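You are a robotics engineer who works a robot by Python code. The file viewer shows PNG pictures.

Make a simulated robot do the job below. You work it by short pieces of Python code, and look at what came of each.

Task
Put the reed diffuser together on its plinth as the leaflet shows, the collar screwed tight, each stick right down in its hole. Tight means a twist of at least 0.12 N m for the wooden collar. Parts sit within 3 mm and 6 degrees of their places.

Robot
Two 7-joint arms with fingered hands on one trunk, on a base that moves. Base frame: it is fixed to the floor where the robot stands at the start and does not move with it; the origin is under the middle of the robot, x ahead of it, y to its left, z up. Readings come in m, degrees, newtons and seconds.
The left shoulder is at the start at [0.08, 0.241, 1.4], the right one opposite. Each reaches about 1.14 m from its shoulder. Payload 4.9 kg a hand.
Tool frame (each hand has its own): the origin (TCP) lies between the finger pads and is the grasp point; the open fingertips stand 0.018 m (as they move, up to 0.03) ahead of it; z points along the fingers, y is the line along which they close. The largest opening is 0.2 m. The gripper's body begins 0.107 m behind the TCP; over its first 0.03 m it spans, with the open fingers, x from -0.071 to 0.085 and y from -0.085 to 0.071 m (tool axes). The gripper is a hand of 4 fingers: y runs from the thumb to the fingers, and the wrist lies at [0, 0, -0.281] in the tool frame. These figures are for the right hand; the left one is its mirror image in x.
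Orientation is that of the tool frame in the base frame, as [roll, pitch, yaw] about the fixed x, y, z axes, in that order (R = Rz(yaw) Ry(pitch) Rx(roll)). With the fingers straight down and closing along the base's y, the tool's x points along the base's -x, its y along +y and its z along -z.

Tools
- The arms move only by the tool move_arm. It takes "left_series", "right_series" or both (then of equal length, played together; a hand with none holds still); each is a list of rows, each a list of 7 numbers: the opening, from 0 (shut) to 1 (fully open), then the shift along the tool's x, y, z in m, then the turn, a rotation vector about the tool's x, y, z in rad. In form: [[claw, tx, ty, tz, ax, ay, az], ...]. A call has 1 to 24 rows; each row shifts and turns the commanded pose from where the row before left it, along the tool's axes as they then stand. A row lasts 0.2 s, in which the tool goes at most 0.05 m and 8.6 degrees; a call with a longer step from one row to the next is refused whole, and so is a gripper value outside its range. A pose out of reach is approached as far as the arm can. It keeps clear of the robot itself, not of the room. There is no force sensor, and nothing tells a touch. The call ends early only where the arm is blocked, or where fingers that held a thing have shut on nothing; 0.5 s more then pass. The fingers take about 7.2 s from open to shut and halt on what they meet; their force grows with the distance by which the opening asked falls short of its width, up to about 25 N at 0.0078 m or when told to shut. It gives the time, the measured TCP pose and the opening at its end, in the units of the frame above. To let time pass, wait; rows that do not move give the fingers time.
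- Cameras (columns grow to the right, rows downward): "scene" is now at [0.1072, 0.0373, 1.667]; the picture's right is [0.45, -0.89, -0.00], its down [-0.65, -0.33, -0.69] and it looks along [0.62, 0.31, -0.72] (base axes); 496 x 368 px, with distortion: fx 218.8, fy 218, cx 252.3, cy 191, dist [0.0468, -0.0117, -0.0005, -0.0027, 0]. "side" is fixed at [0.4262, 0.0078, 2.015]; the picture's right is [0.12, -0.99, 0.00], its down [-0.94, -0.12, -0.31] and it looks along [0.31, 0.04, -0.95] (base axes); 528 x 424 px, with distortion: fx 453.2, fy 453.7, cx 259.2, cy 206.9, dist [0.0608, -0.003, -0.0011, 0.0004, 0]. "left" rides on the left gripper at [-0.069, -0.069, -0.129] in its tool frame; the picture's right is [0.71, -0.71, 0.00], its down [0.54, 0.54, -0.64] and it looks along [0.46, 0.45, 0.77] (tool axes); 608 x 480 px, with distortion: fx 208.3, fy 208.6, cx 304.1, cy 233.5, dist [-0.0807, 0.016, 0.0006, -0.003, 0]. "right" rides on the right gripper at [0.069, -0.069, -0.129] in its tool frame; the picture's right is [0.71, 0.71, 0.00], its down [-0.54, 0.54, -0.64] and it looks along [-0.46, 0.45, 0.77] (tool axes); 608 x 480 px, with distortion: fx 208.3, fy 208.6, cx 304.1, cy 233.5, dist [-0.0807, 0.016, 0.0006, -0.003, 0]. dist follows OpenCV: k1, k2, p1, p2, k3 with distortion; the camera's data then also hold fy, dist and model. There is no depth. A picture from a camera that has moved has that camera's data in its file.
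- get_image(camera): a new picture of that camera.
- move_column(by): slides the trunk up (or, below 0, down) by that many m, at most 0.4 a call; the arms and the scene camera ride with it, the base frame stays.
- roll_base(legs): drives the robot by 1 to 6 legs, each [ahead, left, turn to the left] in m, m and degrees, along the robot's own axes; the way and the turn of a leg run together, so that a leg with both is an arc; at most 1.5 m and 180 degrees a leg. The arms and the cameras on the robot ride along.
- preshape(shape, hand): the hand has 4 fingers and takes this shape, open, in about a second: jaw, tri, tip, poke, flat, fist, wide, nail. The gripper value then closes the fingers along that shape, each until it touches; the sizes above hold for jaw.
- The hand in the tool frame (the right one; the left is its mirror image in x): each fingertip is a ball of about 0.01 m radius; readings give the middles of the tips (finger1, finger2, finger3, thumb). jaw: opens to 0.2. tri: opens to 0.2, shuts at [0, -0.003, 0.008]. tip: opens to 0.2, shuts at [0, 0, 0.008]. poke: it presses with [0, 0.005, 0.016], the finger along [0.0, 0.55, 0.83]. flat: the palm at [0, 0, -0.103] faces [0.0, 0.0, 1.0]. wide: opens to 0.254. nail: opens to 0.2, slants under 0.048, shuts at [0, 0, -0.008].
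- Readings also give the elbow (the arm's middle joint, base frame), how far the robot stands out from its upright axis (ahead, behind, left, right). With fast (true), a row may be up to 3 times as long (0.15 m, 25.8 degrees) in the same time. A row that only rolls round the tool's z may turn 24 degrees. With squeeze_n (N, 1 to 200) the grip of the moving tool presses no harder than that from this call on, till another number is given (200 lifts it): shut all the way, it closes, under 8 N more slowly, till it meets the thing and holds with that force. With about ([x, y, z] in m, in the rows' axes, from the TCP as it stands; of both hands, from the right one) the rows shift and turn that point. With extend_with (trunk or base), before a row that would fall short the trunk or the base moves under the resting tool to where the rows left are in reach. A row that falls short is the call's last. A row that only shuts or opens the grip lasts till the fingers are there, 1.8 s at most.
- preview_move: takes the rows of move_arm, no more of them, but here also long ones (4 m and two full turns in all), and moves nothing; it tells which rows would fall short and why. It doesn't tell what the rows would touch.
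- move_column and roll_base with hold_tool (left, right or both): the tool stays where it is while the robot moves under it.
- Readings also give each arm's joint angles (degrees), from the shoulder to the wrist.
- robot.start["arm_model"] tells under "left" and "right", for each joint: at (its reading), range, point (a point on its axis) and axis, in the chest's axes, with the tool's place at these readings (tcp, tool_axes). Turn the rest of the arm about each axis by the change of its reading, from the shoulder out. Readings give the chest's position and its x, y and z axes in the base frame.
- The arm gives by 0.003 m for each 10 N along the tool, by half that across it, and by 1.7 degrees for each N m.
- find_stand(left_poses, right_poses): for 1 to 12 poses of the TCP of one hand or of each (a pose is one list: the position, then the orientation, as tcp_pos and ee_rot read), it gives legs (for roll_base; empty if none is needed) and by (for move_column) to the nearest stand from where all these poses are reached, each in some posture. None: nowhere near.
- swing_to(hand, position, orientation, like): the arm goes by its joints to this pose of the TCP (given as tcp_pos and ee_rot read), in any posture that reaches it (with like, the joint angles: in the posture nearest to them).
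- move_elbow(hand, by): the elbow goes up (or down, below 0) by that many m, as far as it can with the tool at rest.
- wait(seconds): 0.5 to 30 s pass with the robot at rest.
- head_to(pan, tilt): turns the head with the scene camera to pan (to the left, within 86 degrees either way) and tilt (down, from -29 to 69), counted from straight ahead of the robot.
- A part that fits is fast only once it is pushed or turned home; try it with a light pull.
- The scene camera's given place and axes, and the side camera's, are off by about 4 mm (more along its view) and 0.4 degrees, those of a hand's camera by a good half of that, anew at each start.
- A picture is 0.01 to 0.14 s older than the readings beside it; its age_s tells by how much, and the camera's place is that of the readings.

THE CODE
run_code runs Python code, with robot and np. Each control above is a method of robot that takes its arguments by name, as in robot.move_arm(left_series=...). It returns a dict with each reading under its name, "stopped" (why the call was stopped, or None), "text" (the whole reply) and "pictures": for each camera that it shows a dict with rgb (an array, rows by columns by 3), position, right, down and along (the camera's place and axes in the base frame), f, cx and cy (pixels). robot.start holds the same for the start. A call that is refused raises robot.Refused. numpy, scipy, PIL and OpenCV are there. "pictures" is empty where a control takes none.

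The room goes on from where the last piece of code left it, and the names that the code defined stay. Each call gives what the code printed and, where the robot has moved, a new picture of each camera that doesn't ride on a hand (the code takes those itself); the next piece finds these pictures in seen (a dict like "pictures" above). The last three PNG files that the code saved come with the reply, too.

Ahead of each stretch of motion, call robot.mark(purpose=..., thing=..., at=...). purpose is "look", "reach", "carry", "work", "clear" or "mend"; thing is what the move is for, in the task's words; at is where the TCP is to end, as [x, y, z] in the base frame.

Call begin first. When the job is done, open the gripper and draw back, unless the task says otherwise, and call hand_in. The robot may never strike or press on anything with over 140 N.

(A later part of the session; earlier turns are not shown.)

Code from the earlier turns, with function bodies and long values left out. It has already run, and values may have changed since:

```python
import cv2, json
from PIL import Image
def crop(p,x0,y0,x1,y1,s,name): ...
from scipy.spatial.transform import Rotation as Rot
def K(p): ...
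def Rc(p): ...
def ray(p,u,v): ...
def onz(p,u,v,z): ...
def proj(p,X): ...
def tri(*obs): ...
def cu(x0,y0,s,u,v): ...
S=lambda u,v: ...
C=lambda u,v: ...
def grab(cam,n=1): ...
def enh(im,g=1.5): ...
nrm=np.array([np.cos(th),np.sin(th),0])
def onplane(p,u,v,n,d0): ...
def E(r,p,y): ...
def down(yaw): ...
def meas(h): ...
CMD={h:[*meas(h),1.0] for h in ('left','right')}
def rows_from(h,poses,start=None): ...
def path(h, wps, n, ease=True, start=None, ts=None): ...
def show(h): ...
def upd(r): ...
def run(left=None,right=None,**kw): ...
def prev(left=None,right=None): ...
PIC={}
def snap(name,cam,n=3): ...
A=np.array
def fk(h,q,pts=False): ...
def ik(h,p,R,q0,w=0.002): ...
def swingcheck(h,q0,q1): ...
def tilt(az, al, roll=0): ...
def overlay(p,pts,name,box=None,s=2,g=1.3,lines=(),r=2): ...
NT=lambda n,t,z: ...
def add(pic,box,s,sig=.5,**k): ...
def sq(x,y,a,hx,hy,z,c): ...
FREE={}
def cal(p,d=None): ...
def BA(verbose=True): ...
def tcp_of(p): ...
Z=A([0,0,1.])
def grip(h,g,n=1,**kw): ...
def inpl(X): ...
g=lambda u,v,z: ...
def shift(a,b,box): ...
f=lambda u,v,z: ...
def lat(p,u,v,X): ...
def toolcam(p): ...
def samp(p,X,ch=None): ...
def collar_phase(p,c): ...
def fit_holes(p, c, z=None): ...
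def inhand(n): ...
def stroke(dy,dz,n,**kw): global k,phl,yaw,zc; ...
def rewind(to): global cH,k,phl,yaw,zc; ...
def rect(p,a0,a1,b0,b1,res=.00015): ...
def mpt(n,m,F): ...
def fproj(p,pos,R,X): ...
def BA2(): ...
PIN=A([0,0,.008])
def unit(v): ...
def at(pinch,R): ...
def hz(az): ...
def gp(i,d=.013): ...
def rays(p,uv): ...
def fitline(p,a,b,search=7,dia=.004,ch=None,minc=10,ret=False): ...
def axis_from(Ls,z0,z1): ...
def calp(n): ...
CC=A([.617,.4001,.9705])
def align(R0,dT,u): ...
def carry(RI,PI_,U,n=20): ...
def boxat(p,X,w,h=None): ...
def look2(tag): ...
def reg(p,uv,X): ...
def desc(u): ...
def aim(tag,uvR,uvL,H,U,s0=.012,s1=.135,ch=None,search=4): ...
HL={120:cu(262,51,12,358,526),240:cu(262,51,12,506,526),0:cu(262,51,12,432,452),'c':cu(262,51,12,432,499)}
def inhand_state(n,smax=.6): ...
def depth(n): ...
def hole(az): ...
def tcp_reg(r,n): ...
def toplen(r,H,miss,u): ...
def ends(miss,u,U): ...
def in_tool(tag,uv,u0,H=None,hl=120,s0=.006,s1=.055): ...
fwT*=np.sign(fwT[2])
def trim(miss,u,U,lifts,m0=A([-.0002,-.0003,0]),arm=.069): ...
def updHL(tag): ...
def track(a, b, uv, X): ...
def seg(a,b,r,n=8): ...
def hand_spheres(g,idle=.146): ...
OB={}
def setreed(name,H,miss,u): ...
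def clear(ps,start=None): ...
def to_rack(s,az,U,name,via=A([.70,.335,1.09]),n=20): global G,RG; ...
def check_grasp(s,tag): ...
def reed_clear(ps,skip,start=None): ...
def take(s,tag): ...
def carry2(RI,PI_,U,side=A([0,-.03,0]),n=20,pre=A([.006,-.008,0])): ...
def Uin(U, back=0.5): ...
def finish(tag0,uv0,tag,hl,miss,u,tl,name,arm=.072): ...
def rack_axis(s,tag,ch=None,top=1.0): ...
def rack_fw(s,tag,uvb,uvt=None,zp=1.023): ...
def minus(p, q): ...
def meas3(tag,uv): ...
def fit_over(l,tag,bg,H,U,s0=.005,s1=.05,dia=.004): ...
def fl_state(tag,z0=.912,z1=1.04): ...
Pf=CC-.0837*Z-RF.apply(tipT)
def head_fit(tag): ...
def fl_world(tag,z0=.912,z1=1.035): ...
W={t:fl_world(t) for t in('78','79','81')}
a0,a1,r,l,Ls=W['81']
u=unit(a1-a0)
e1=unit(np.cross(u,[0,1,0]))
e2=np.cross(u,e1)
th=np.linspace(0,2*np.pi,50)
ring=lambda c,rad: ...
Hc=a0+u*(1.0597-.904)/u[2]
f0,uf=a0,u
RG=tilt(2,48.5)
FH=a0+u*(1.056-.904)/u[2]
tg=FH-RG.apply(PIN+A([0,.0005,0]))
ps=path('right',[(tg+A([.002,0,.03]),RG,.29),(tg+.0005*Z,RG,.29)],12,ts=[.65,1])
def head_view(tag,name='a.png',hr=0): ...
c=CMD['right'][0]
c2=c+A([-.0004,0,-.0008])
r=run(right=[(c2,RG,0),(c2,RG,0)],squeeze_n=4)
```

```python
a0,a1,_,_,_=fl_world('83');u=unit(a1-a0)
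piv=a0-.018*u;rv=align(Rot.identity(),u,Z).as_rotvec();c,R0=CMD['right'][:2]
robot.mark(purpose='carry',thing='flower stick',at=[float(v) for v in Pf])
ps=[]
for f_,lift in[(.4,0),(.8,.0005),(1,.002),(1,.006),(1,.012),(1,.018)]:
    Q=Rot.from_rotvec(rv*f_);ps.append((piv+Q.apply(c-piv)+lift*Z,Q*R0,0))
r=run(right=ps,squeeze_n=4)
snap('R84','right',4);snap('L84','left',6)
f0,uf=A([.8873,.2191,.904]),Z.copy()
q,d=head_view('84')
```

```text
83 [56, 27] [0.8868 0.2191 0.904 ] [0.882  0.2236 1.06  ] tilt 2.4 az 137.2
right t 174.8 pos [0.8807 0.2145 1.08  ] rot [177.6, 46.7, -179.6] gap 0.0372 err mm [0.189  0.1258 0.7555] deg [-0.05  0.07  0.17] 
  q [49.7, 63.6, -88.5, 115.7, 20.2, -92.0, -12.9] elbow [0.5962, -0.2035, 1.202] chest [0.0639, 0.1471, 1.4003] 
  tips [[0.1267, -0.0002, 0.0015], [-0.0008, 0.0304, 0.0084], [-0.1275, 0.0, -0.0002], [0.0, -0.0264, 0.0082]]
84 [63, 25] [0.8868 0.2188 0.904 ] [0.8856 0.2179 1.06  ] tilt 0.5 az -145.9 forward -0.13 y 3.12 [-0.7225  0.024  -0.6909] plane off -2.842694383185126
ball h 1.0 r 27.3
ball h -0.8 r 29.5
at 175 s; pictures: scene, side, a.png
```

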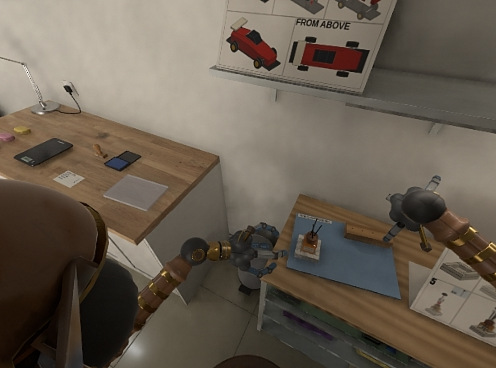

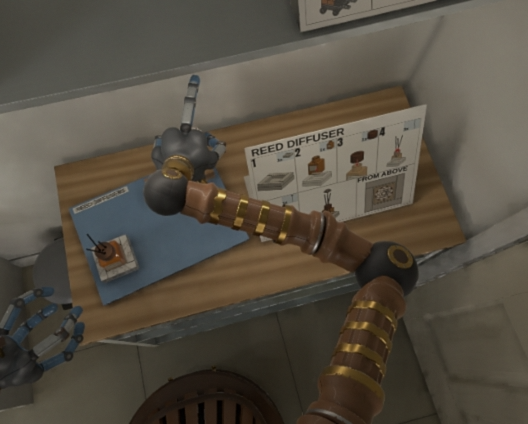

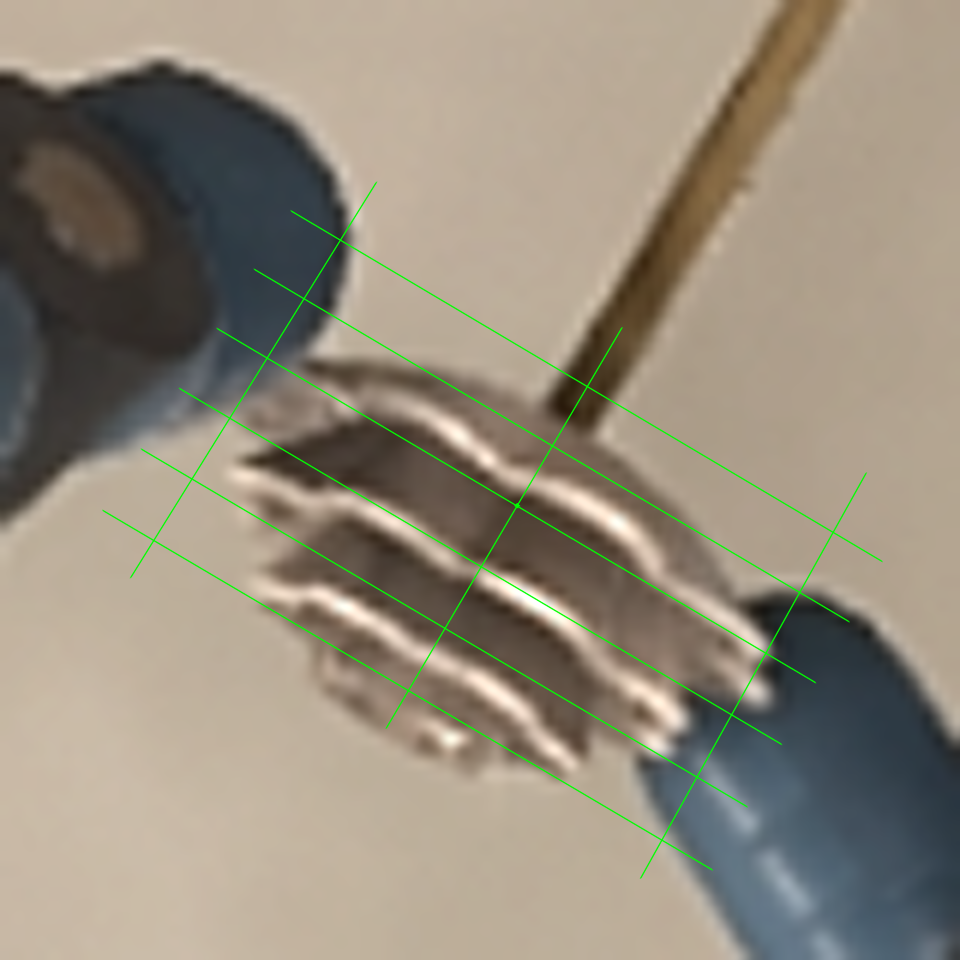

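```python
OB.pop('fl',None)
sT=unit(A([-0.7235,0.027,-0.6895]));pinT=PIN+A([0,.003,0]);tipT=pinT-.1885*sT
RF=align(tilt(55,47),sT,Z);c,R0=CMD['right'][:2]
at=lambda X,R:(A(X)-R.apply(tipT),R,0)
Ra=lambda az:align(tilt(az,47),sT,Z)
t0=c+R0.apply(tipT);print(t0)
p1=[(c+z*Z,R0,0) for z in(.005,.014,.026,.042)]
p2=path('right',[at([.865,.245,.975],Ra(2)),at([.74,.35,1.03],Ra(30)),at(CC+.04*hz(345)+.064*Z,Ra(52)),at(CC+.06*Z-A([.001,0,0]),RF)],16,start=p1[-1],ts=[1,2.8,4.3,5.6])
ps=p1+p2
clear(ps);reed_clear(ps,[])
for p_ in ps:
    f_=p_[0]+p_[1].apply([-.14,0,-.01]);print((p_[0]+p_[1].apply(tipT)).round(3),round(f_@nrm,3),round(f_[2],3))
prev(right=ps);
```

```text
[0.8876 0.2183 0.8854]
clearance mm {'d1': 109.2, 'bottle': 160.9, 'leaf': 47.6, 'left': 152.5, 'd2': 97.2, 'd3': 88.7}
stick clearance {'d1': 8.7, 'bottle': 48.5, 'leaf': 122.6, 'left': 127.8, 'd2': 9.0, 'd3': 9.2, 'collar': 60.0}
[0.888 0.218 0.89 ] 0.98 1.193
[0.888 0.218 0.899] 0.98 1.202
[0.888 0.218 0.911] 0.98 1.214
[0.888 0.218 0.927] 0.98 1.23
[0.887 0.22  0.933] 0.98 1.235
[0.883 0.225 0.945] 0.979 1.247
[0.874 0.235 0.963] 0.975 1.265
[0.86 0.25 0.98] 0.97 1.282
[0.836 0.274 0.997] 0.959 1.299
[0.804 0.302 1.012] 0.942 1.314
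[0.77  0.33  1.024] 0.921 1.326
[0.74 0.35 1.03] 0.9 1.332
[0.714 0.364 1.032] 0.88 1.334
[0.689 0.377 1.034] 0.859 1.336
[0.667 0.386 1.034] 0.839 1.336
[0.649 0.392 1.034] 0.823 1.337
[0.635 0.396 1.034] 0.81 1.336
[0.624 0.399 1.032] 0.8 1.334
[0.618 0.4   1.031] 0.795 1.333
[0.616 0.4   1.03 ] 0.793 1.333
every row is in reach
right fingertips at the last pose, as now bent (base frame): [[0.563, 0.323, 1.132], [0.594, 0.415, 1.219], [0.667, 0.464, 1.316], [0.64, 0.383, 1.218]]
at 175 s; pictures: scene, side
```

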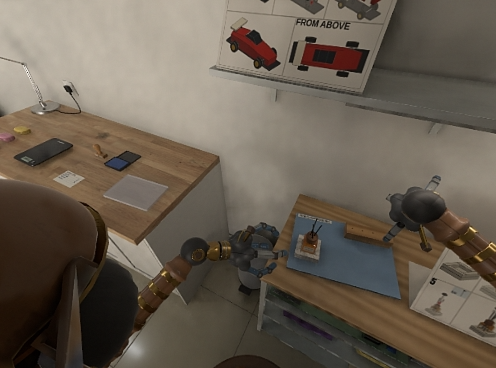

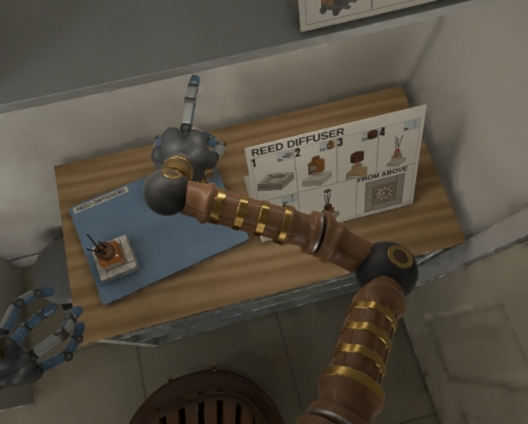

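```python
p=cal(PIC['H80'])
for uv in[(431,133),(435,133.5),(275,100.5)]:
    o,d_=ray(p,*uv);X=o+d_*(1.05-o@nrm)/(d_@nrm);print(X,X@np.cross(Z,nrm))
overlay(p,[],'a.png',(390,90,480,150),10)
```

```text
[1.0079 0.3067 1.2848] -0.08571000716260807
[1.0117 0.2969 1.2858] -0.09621279520527139
[0.8066 0.8152 1.2853] 0.46116917406013075
at 175 s; pictures: a.png
```

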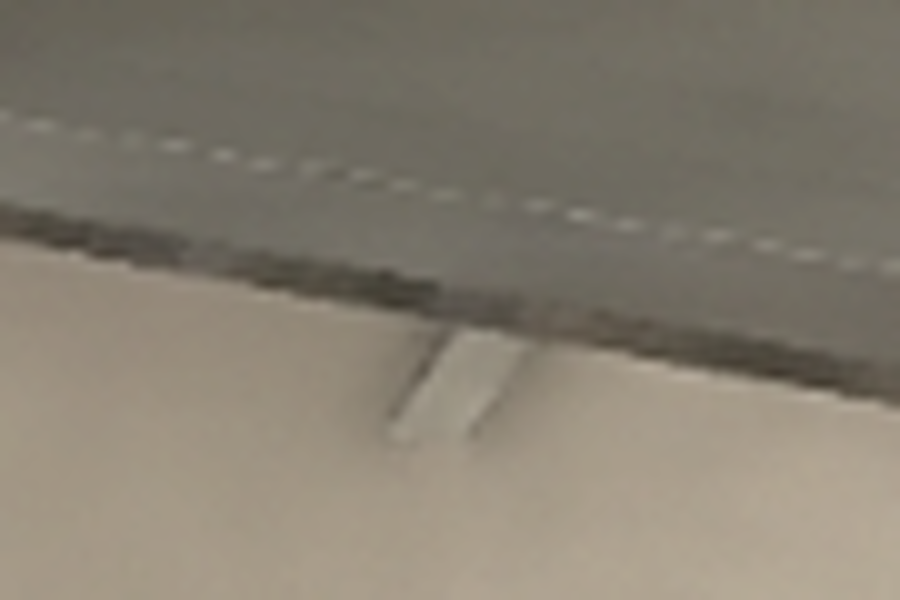

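```python
p2=path('right',[at([.86,.24,.945],Ra(2)),at([.755,.33,.985],Ra(27)),at(CC+.04*hz(345)+.058*Z,RF)],14,start=p1[-1],ts=[1,2.8,4.6])
ps=p1+p2
clear(ps);reed_clear(ps,[])
r=run(right=ps,squeeze_n=4)
r=snap('R85','right',4);l=snap('L85','left',6)
a,R=tcp_of(r);tp=a+R.apply(tipT);print(tp)
br=boxat(cal(r),tp,100);print(br)
overlay(cal(r),[tp,CC],'a.png',br,10,1.6)
bl=boxat(cal(l),tp-.02*Z,110);print(bl)
overlay(cal(l),[tp,CC],'b.png',bl,9,1.8)
Image.fromarray(enh(np.hstack([r['rgb'],l['rgb']]),1.3)).save('c.png')
print(shift('R84','R85',(290,195,325,238)))
```

```text
clearance mm {'d1': 102.6, 'bottle': 142.4, 'leaf': 47.6, 'left': 183.3, 'd2': 98.4, 'd3': 79.7}
stick clearance {'d1': 28.2, 'bottle': 56.7, 'leaf': 122.6, 'left': 165.0, 'd2': 49.0, 'd3': 30.1}
right t 179.5 pos [0.6564 0.3817 1.2223] rot [177.8, 46.4, -126.6] gap 0.0378 err mm [ 1.507  -1.4978 -0.1361] deg [ 0.02 -0.05  0.  ] 
  q [42.6, 72.1, -77.5, 134.6, 48.7, -81.8, -38.0] elbow [0.6384, -0.1645, 1.2709] chest [0.0636, 0.1472, 1.3999] 
  tips [[0.1261, -0.0005, 0.0007], [0.0013, 0.0301, 0.0081], [-0.1256, -0.001, 0.0011], [0.0, -0.0264, 0.0082]]
[0.6566 0.3878 1.0281]
(344, 22, 444, 122)
(236, 0, 346, 110)
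(0.876, array([-0.3034, -0.1197]))
at 180 s; pictures: scene, side, a.png, b.png, c.png
```

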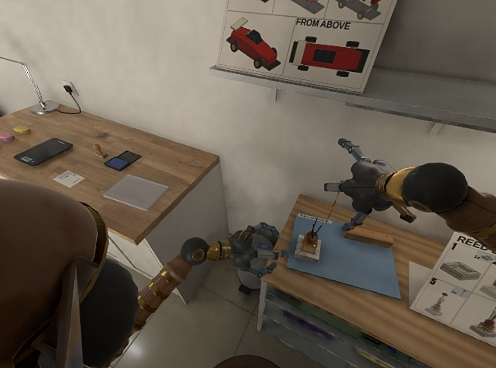

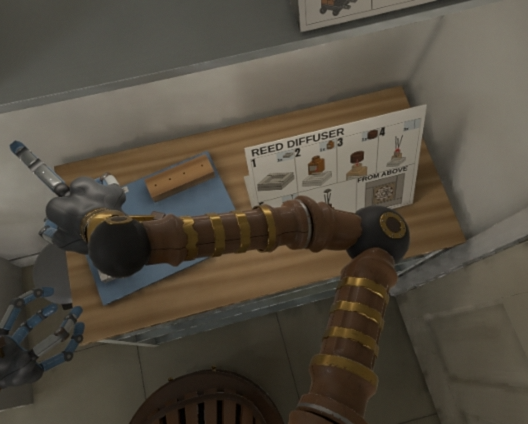

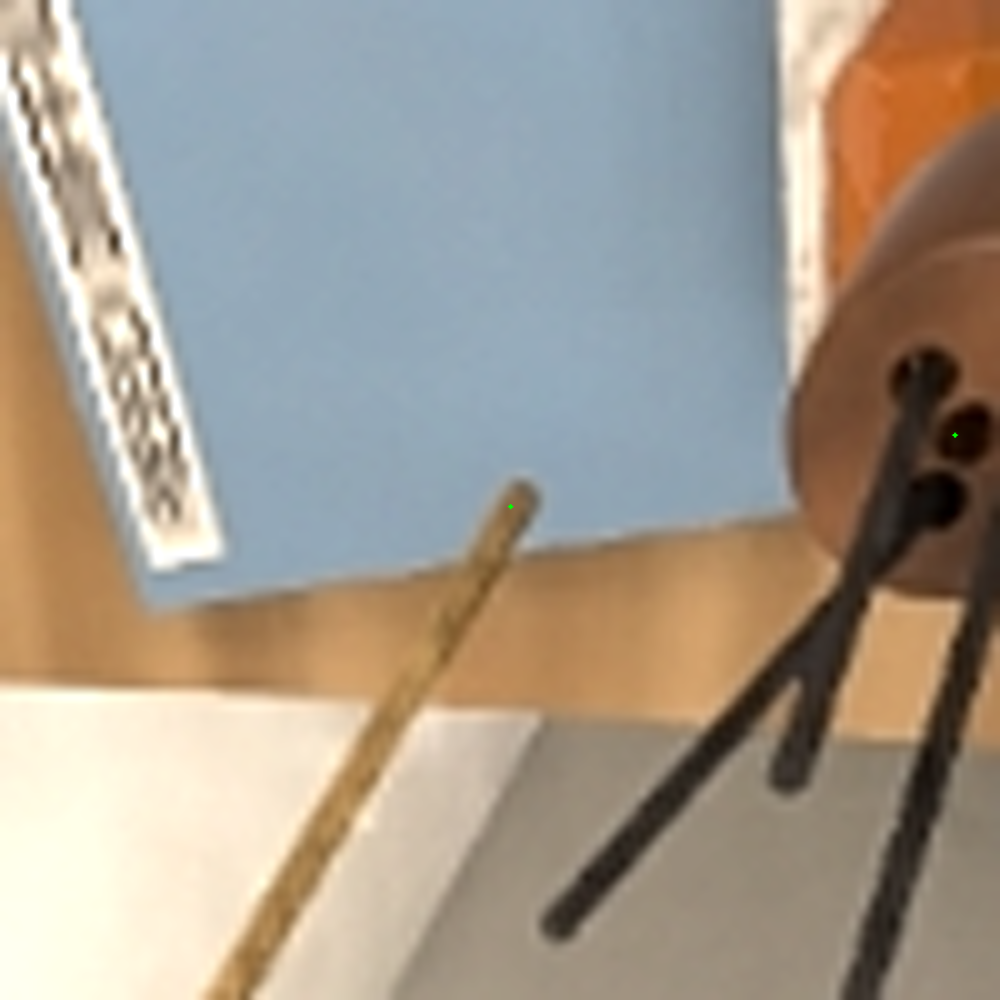

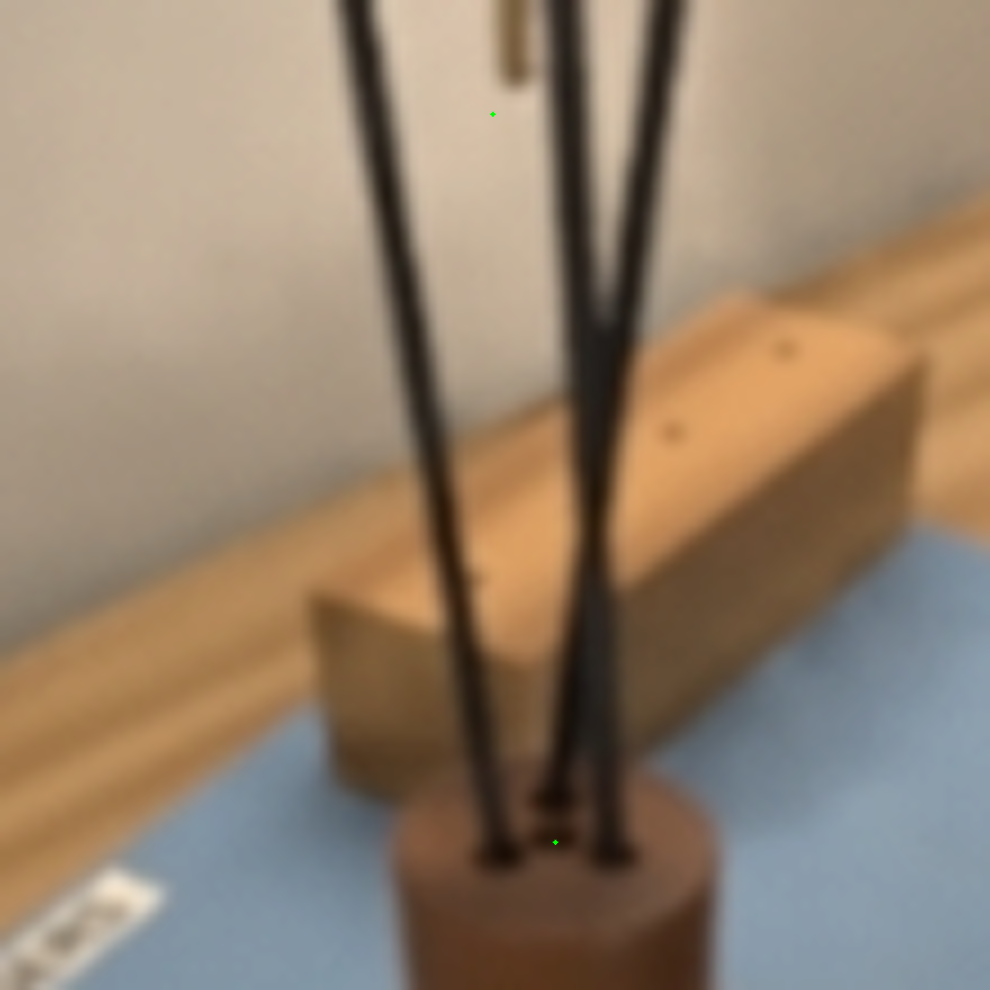

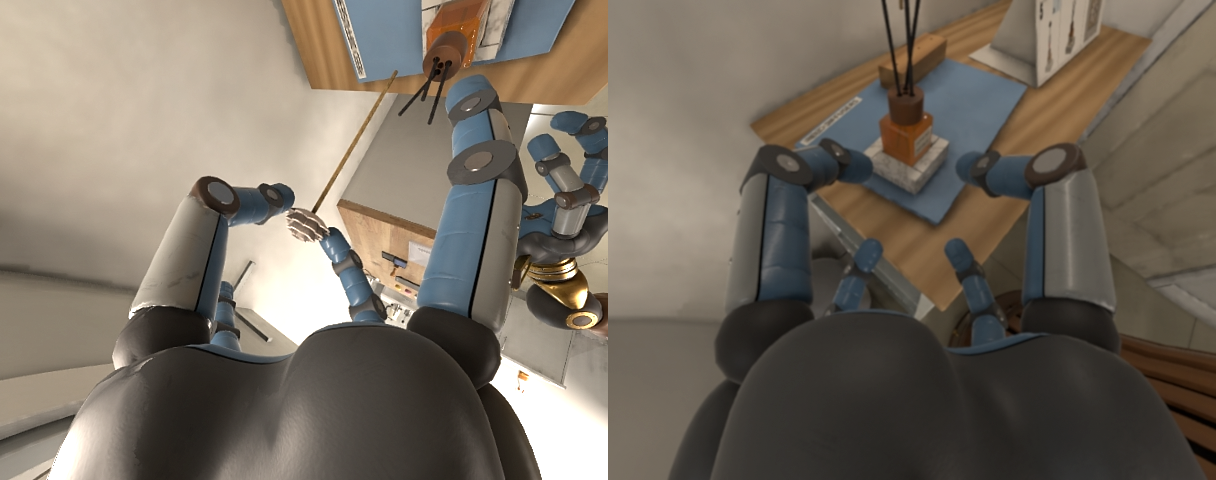

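```python
updHL('85')
uvC85=cu(344,22,10,966,432)
r=reg(PIC['R85'],uvC85,CC);l=reg(PIC['L85'],HL['c'],CC);print(HL['c'],cu(236,0,9,553,834))
tipR=cu(344,22,10,521,495)
X,res=tri((r,*tipR),(l,*cu(236,0,9,516,85)));print(X,res)
a,R=tcp_reg(r,'R85');print('tcp reg',a,'cmd',CMD['right'][0],(a-CMD['right'][0])*1e3)
t2=R.inv().apply(X-a);print(t2,tipT,np.linalg.norm(t2-pinT),desc(unit(a+R.apply(pinT)-X)))
ims=[cv2.resize(enh(PIC[n]['rgb'],1.1)[185:260,270:350],None,fx=8,fy=8,interpolation=cv2.INTER_CUBIC) for n in('R84','R85')]
Image.fromarray(np.hstack(ims)).save('a.png')
overlay(r,[CC],'b.png',(385,30,465,135),10,1.6,lines=[OB[k][:,:3] for k in('d1','d2','d3')])
```

```text
left drift (0.989, array([-0.3649,  0.1259]))
(np.float64(297.17676798502606), np.float64(92.25088500976562)) (297.0, 92.22222222222223)
[0.6566 0.3853 1.0297] [0.0005, 0.0005]
tcp reg [0.6566 0.3816 1.2223] cmd [0.6549 0.3832 1.2224] [ 1.7205 -1.5586 -0.1559]
[ 0.1376 -0.003   0.1349] [ 0.1364 -0.0021  0.138 ] 0.18721886938068472 tilt 0.9 az 75.4
at 180 s; pictures: a.png, b.png
```

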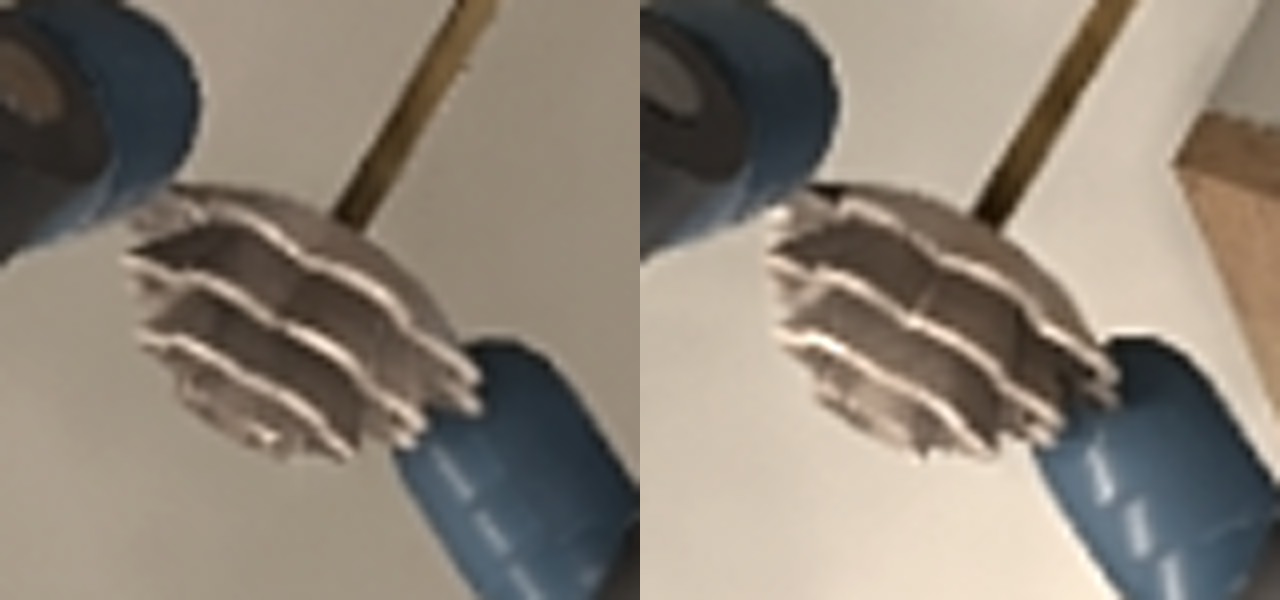

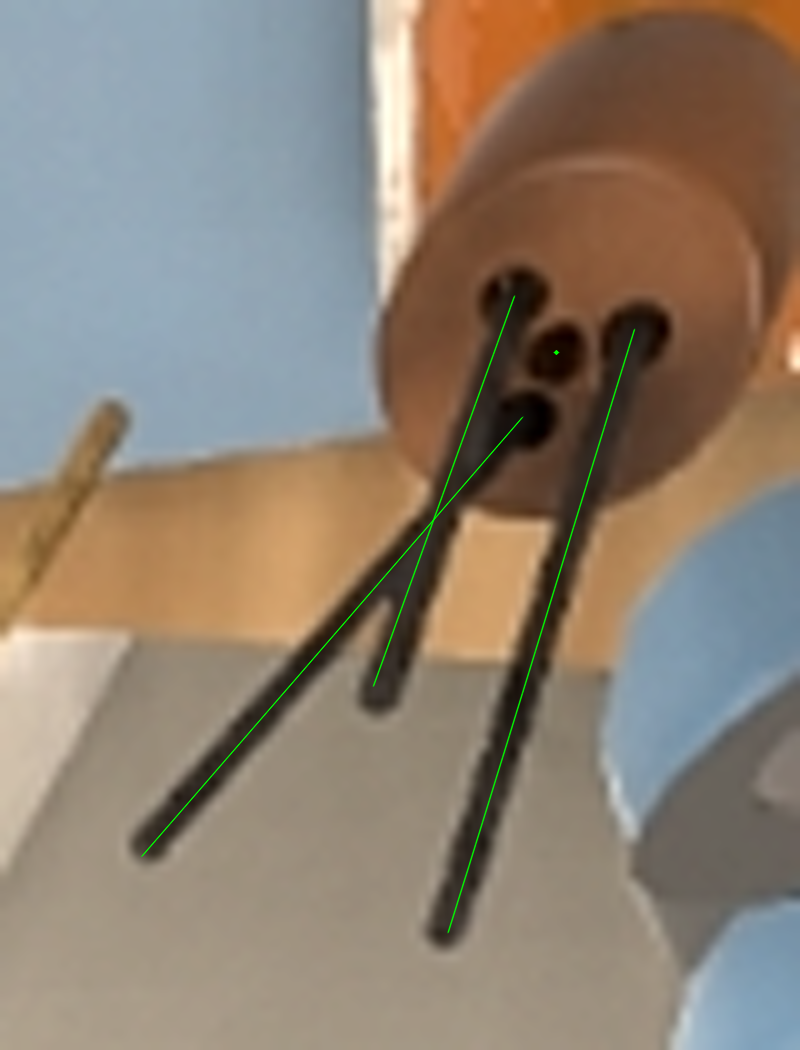

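```python
pinT=PIN+A([0,.0025,0])-.0006*fwT;tipT=t2;sT=unit(pinT-tipT)
RF=align(CMD['right'][1],sT,Z);off=A([.0013,-.0009,0])
ps=path('right',[at(CC+.01*hz(345)+.052*Z-off,RF),at(CC+.036*Z-off,RF),at(CC+.012*Z-off,RF)],8)
reed_clear([(p_[0]+off,p_[1],0) for p_ in ps],[],start=(CMD['right'][0]+off,CMD['right'][1],0))
run(right=ps,squeeze_n=4)
look2('86');updHL('86')
```

```text
stick clearance {'d1': 4.6, 'bottle': 0.5, 'leaf': 339.5, 'left': 124.7, 'd2': 4.8, 'd3': 4.9, 'collar': 12.0}
right t 181.5 pos [0.6145 0.3962 1.1746] rot [178.0, 46.9, -126.7] gap 0.0385 err mm [-0.357   1.0369 -0.4698] deg [-0.35 -0.12 -0.25] 
  q [40.8, 68.0, -84.4, 138.0, 39.3, -83.2, -33.3] elbow [0.6307, -0.1459, 1.2368] chest [0.0638, 0.1461, 1.399] 
  tips [[0.1261, -0.0005, 0.0007], [-0.0004, 0.0299, 0.007], [-0.1256, -0.001, 0.0011], [0.0, -0.0264, 0.0082]]
(364, 28, 434, 98) (262, 50, 332, 120)
left drift (0.989, array([-0.1936,  0.222 ]))
at 182 s; pictures: scene, side, a.png, b.png, c.png
```

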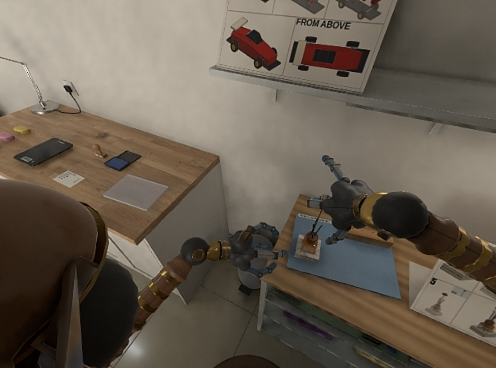

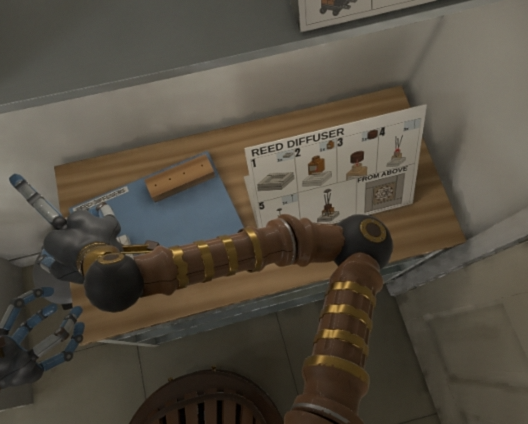

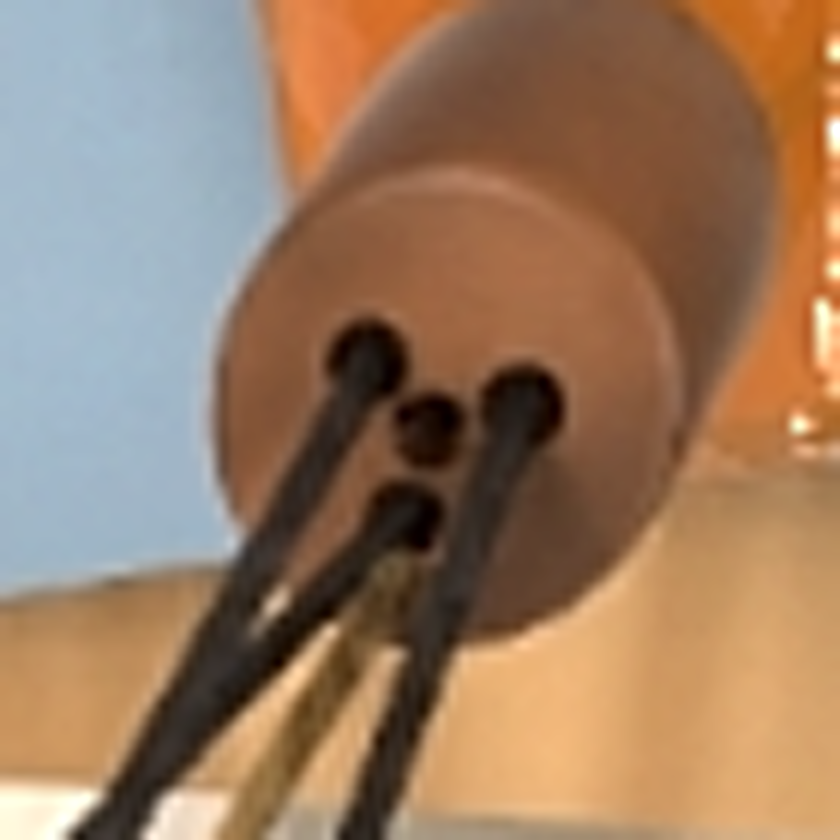

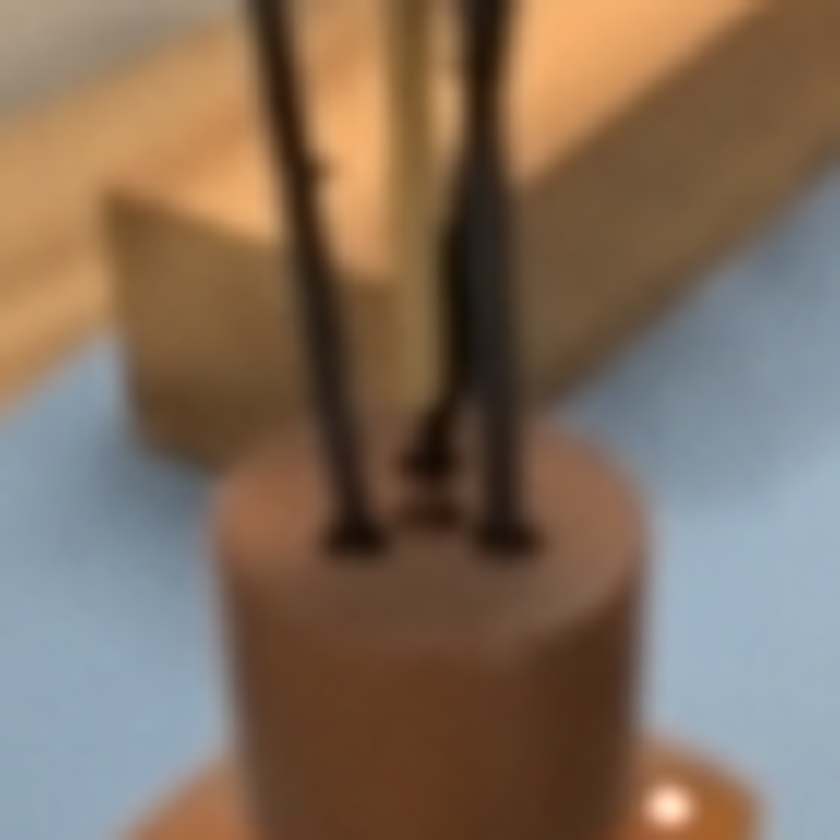

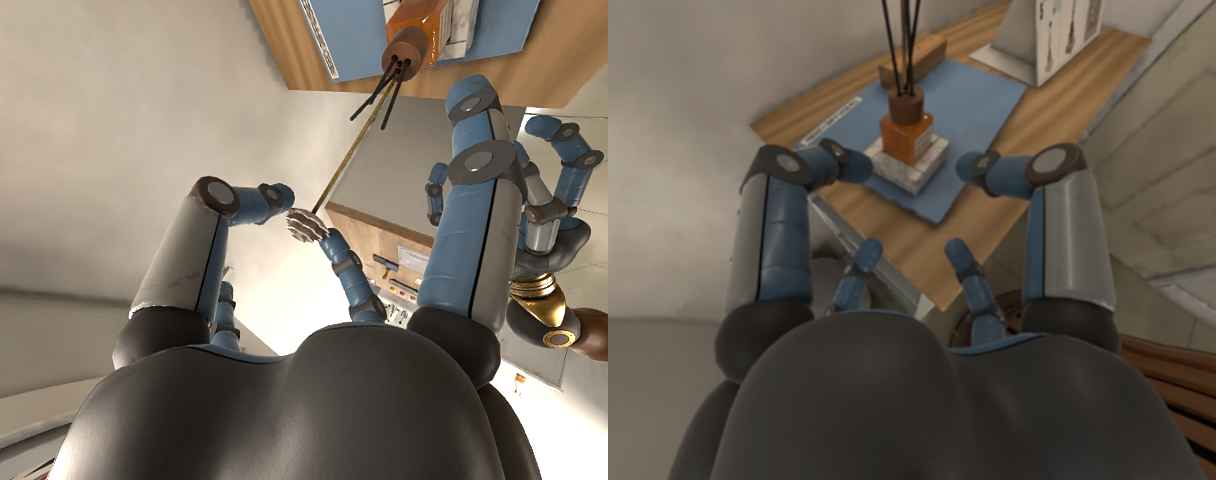

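```python
def stemL(tag,ref='L85',rows=range(2,84)):
    a_=PIC['L'+tag]['rgb'].astype(np.float32);b_=PIC[ref]['rgb'].astype(np.float32)
    s=shift(ref,'L'+tag,(276,100,322,128))[1]
    b_=cv2.warpAffine(b_,np.float32([[1,0,s[0]],[0,1,s[1]]]),b_.shape[1::-1],flags=cv2.INTER_CUBIC,borderMode=cv2.BORDER_REPLICATE)
    g=a_[5:80,240:275].mean((0,1))/b_[5:80,240:275].mean((0,1));return a_,b_*g
a_,b_=stemL('86')
D=np.clip(128+(a_-b_)*2.5,0,255).astype(np.uint8)
Image.fromarray(cv2.resize(np.hstack([enh(PIC['L86']['rgb'],1.8)[0:100,272:322],D[0:100,272:322]]),None,fx=10,fy=10,interpolation=cv2.INTER_CUBIC)).save('a.png')
uvC86=cu(364,28,12,430,429);print(uvC86,track('R85','R86',uvC85,CC),HL['c'],cu(262,50,12,430,516))
def flaim(tag,uvR,uvL,ptsL,s0=.045):
    r=reg(PIC['R'+tag],uvR,CC);l=reg(PIC['L'+tag],uvL,CC);a,R=tcp_reg(r,'R'+tag)
    pin=a+R.apply(pinT);tp=a+R.apply(tipT)
    L=fitline(r,tp+(pin-tp)*max(.2,(CC[2]+s0-tp[2])/.187),tp+(pin-tp)*.9,4,ch=2)
    print('cnt',L['cnt'],'model pin',(pin-CC)*1e3,'tip',(tp-CC)*1e3,'plane off pin/tip',(pin-L['o'])@L['n']*1e3,(tp-L['o'])@L['n']*1e3)
    out=[]
    for uv in ptsL:
        o,d_=ray(l,*uv);X=o+d_*((L['o']-o)@L['n'])/(d_@L['n']);out.append(X);print('  stem pt',((X-CC)*1e3).round(2))
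    return out,pin,r,l,L
out,pin,r,l,L=flaim('86',uvC86,HL['c'],[cu(262,50,12,419,405),cu(262,50,12,414,200),cu(262,50,12,408,10)])
overlay(r,[CC,out[0]],'b.png',(345,45,425,145),10,1.6,lines=[np.linspace(out[0],pin,20)])
```

```text
(399.375, 63.291666666666664) [398.5708  62.7494] (np.float64(297.34803263346356), np.float64(92.34696197509766)) (297.375, 92.54166666666666)
cnt 67 model pin [ -1.0123   1.4365 199.0557] tip [-0.9647  0.1065 11.8096] plane off pin/tip -0.309745981051568 -3.4452408026198174
  stem pt [-4.09  2.46 12.44]
  stem pt [-3.87  2.21 28.86]
  stem pt [-3.67  2.11 42.45]
at 182 s; pictures: a.png, b.png
```

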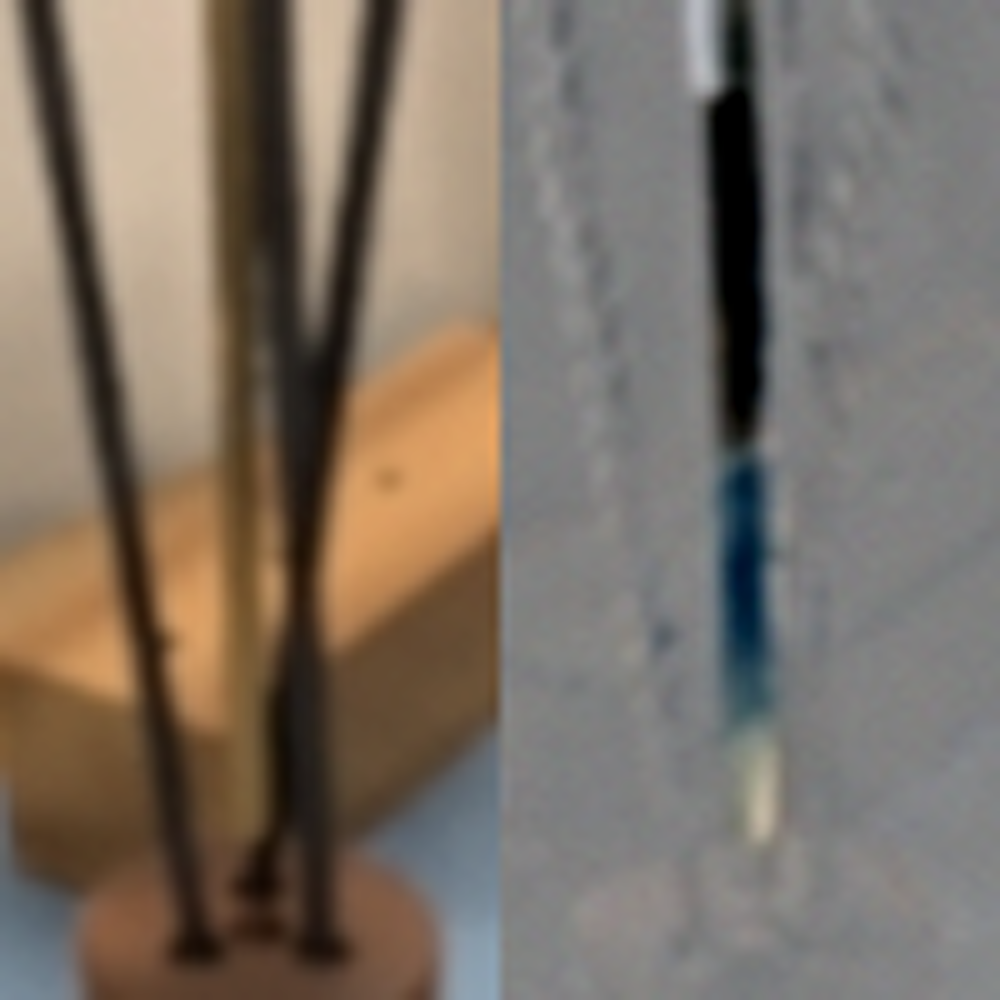

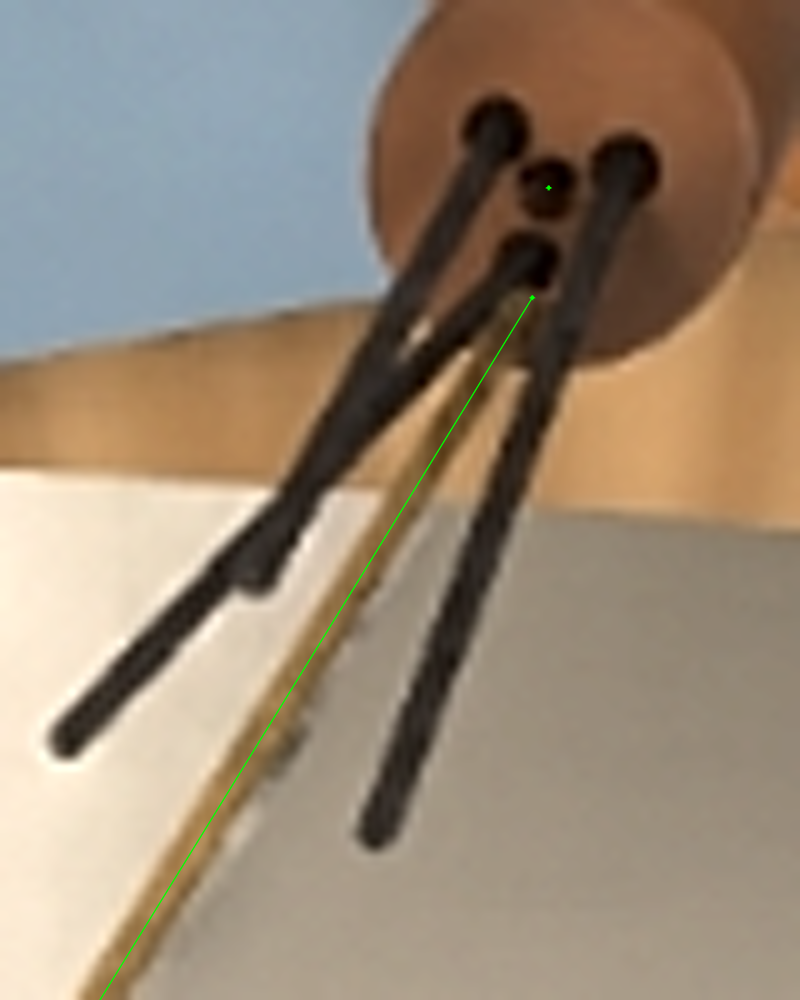

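```python
snap('R87','right',5);snap('L87','left',6)
ims=[cv2.resize(enh(PIC[n]['rgb'],1.1)[185:275,275:355],None,fx=6,fy=6,interpolation=cv2.INTER_CUBIC) for n in('R84','R85','R86','R87')]
Image.fromarray(np.vstack([np.hstack(ims[:2]),np.hstack(ims[2:])])).save('a.png')
for a_,b_ in(('R83','R84'),('R84','R85'),('R85','R86'),('R86','R87')):
    print(a_,b_,'head',shift(a_,b_,(294,214,320,234)),'f2',shift(a_,b_,(332,245,350,270)),'th',shift(a_,b_,(255,192,280,208)))
for n in('R83','R84','R85','R86','R87'):
    p=toolcam(PIC[n]);L=fitline(p,tipT+(pinT-tipT)*.45,tipT+(pinT-tipT)*.92,5,ch=2);s=np.sign(L['n'][1])
    print(n,L['cnt'],[round(float((X-L['o'])@L['n']*1e3*s),2) for X in(pinT,tipT)])
ims=[cv2.resize(enh(PIC[n]['rgb'],1.6)[50:120,360:420],None,fx=8,fy=8,interpolation=cv2.INTER_CUBIC) for n in('R85','R86','R87')]
Image.fromarray(np.hstack(ims)).save('b.png')
```

```text
R83 R84 head (0.976, array([0.2619, 0.0413])) f2 (0.996, array([0.0153, 0.0008])) th (0.978, array([-0.0509,  0.0219]))
R84 R85 head (0.807, array([-0.6837, -0.3453])) f2 (0.873, array([ 0.0398, -0.6484])) th (0.854, array([-0.7063, -1.1857]))
R85 R86 head (0.95, array([-0.5128,  0.1406])) f2 (0.944, array([-0.3323,  0.5528])) th (0.945, array([0.0103, 0.041 ]))
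R86 R87 head (1.0, array([0.0077, 0.0035])) f2 (0.999, array([-0.0079,  0.0002])) th (0.997, array([-0.0148, -0.0071]))
R83 64 [-0.34, -0.23]
R84 70 [-0.3, -0.1]
R85 70 [-0.23, -0.06]
R86 70 [-0.29, -3.46]
R87 70 [-0.3, -3.46]
at 182 s; pictures: a.png, b.png
```

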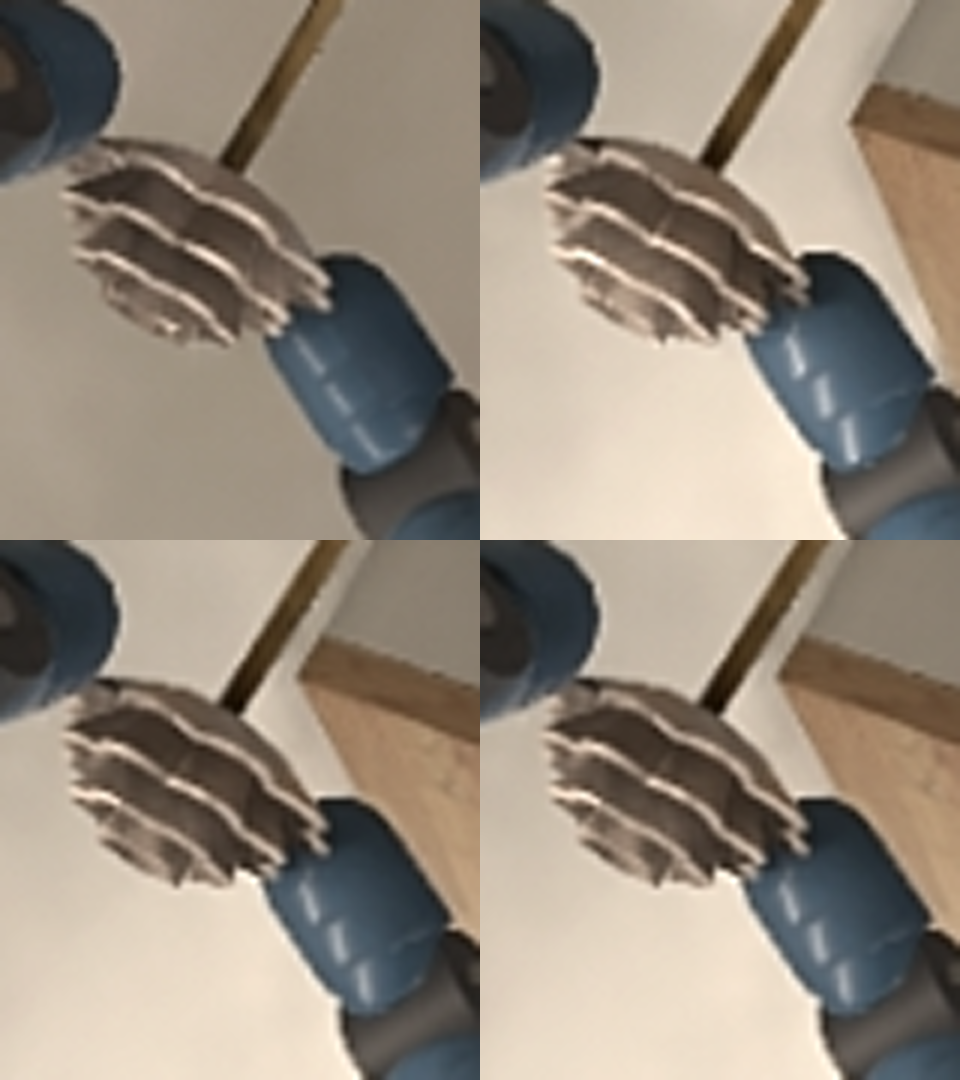

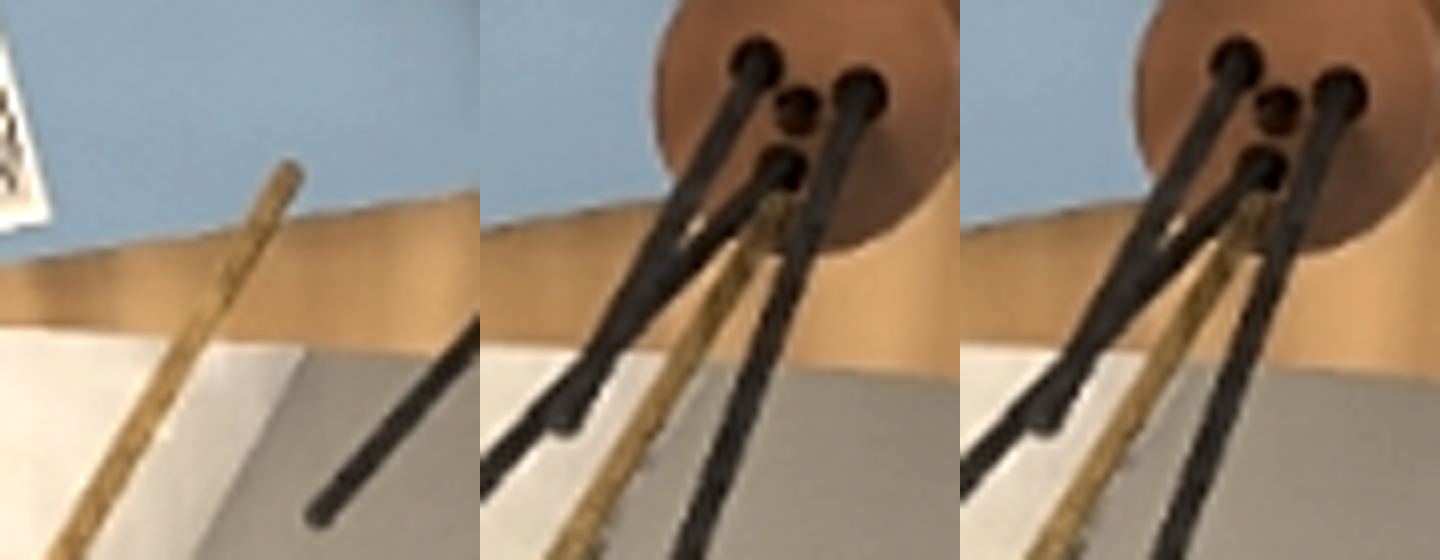

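```python
X2,res=tri((r,*cu(360,50,8,775-480,212)),(l,*cu(262,50,12,420,408)));print((X2-CC)*1e3,res)
X=(out[0]+X2)/2;X[2]=X2[2];print((X-CC)*1e3)
a,R=tcp_reg(r,'R86');tipT0=tipT.copy();tipT=R.inv().apply(X-a);pin=a+R.apply(pinT);u=unit(pin-X);print(desc(u),np.linalg.norm(pin-X))
def to_tip(X,u,goal,fr):
    c,R0=CMD['right'][:2];piv=c+R0.apply(tipT);rv=align(Rot.identity(),u,Z).as_rotvec() if u is not None else np.zeros(3);ps=[]
    for f_,g_ in fr:
        Q=Rot.from_rotvec(rv*f_);ps.append((piv+(goal-X)*[f_,f_,g_]+Q.apply(c-piv),Q*R0,0))
    return ps
ps=to_tip(X,u,CC+.0042*Z,[(.4,.2),(.85,.6),(1,1)])
run(right=ps)
look2('88');updHL('88')
p=toolcam(PIC['R88']);L=fitline(p,tipT+(pinT-tipT)*.45,tipT+(pinT-tipT)*.92,5,ch=2);s=np.sign(L['n'][1]);print([round(float((X_-L['o'])@L['n']*1e3*s),2) for X_ in(pinT,tipT0)])
```

```text
[-4.2376  3.3027 13.0854] [0.001, 0.001]
[-4.1647  2.8826 13.0854]
tilt 1.1 az -24.6 0.18600258779737447
right t 182.4 pos [0.615  0.3957 1.1664] rot [178.5, 47.3, -125.9] gap 0.0385 err mm [-0.7791  1.932   0.142 ] deg [0.21 0.33 0.19] 
  q [41.4, 67.4, -85.9, 138.0, 37.5, -82.5, -33.7] elbow [0.6306, -0.1482, 1.2306] chest [0.0638, 0.146, 1.399] 
  tips [[0.1261, -0.0005, 0.0007], [-0.0004, 0.0299, 0.007], [-0.1256, -0.001, 0.0011], [0.0, -0.0264, 0.0082]]
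(363, 35, 433, 105) (262, 50, 332, 120)
left drift (0.986, array([-0.2728,  0.1949]))
[-0.3, -3.29]
at 182 s; pictures: scene, side, a.png, b.png, c.png
```

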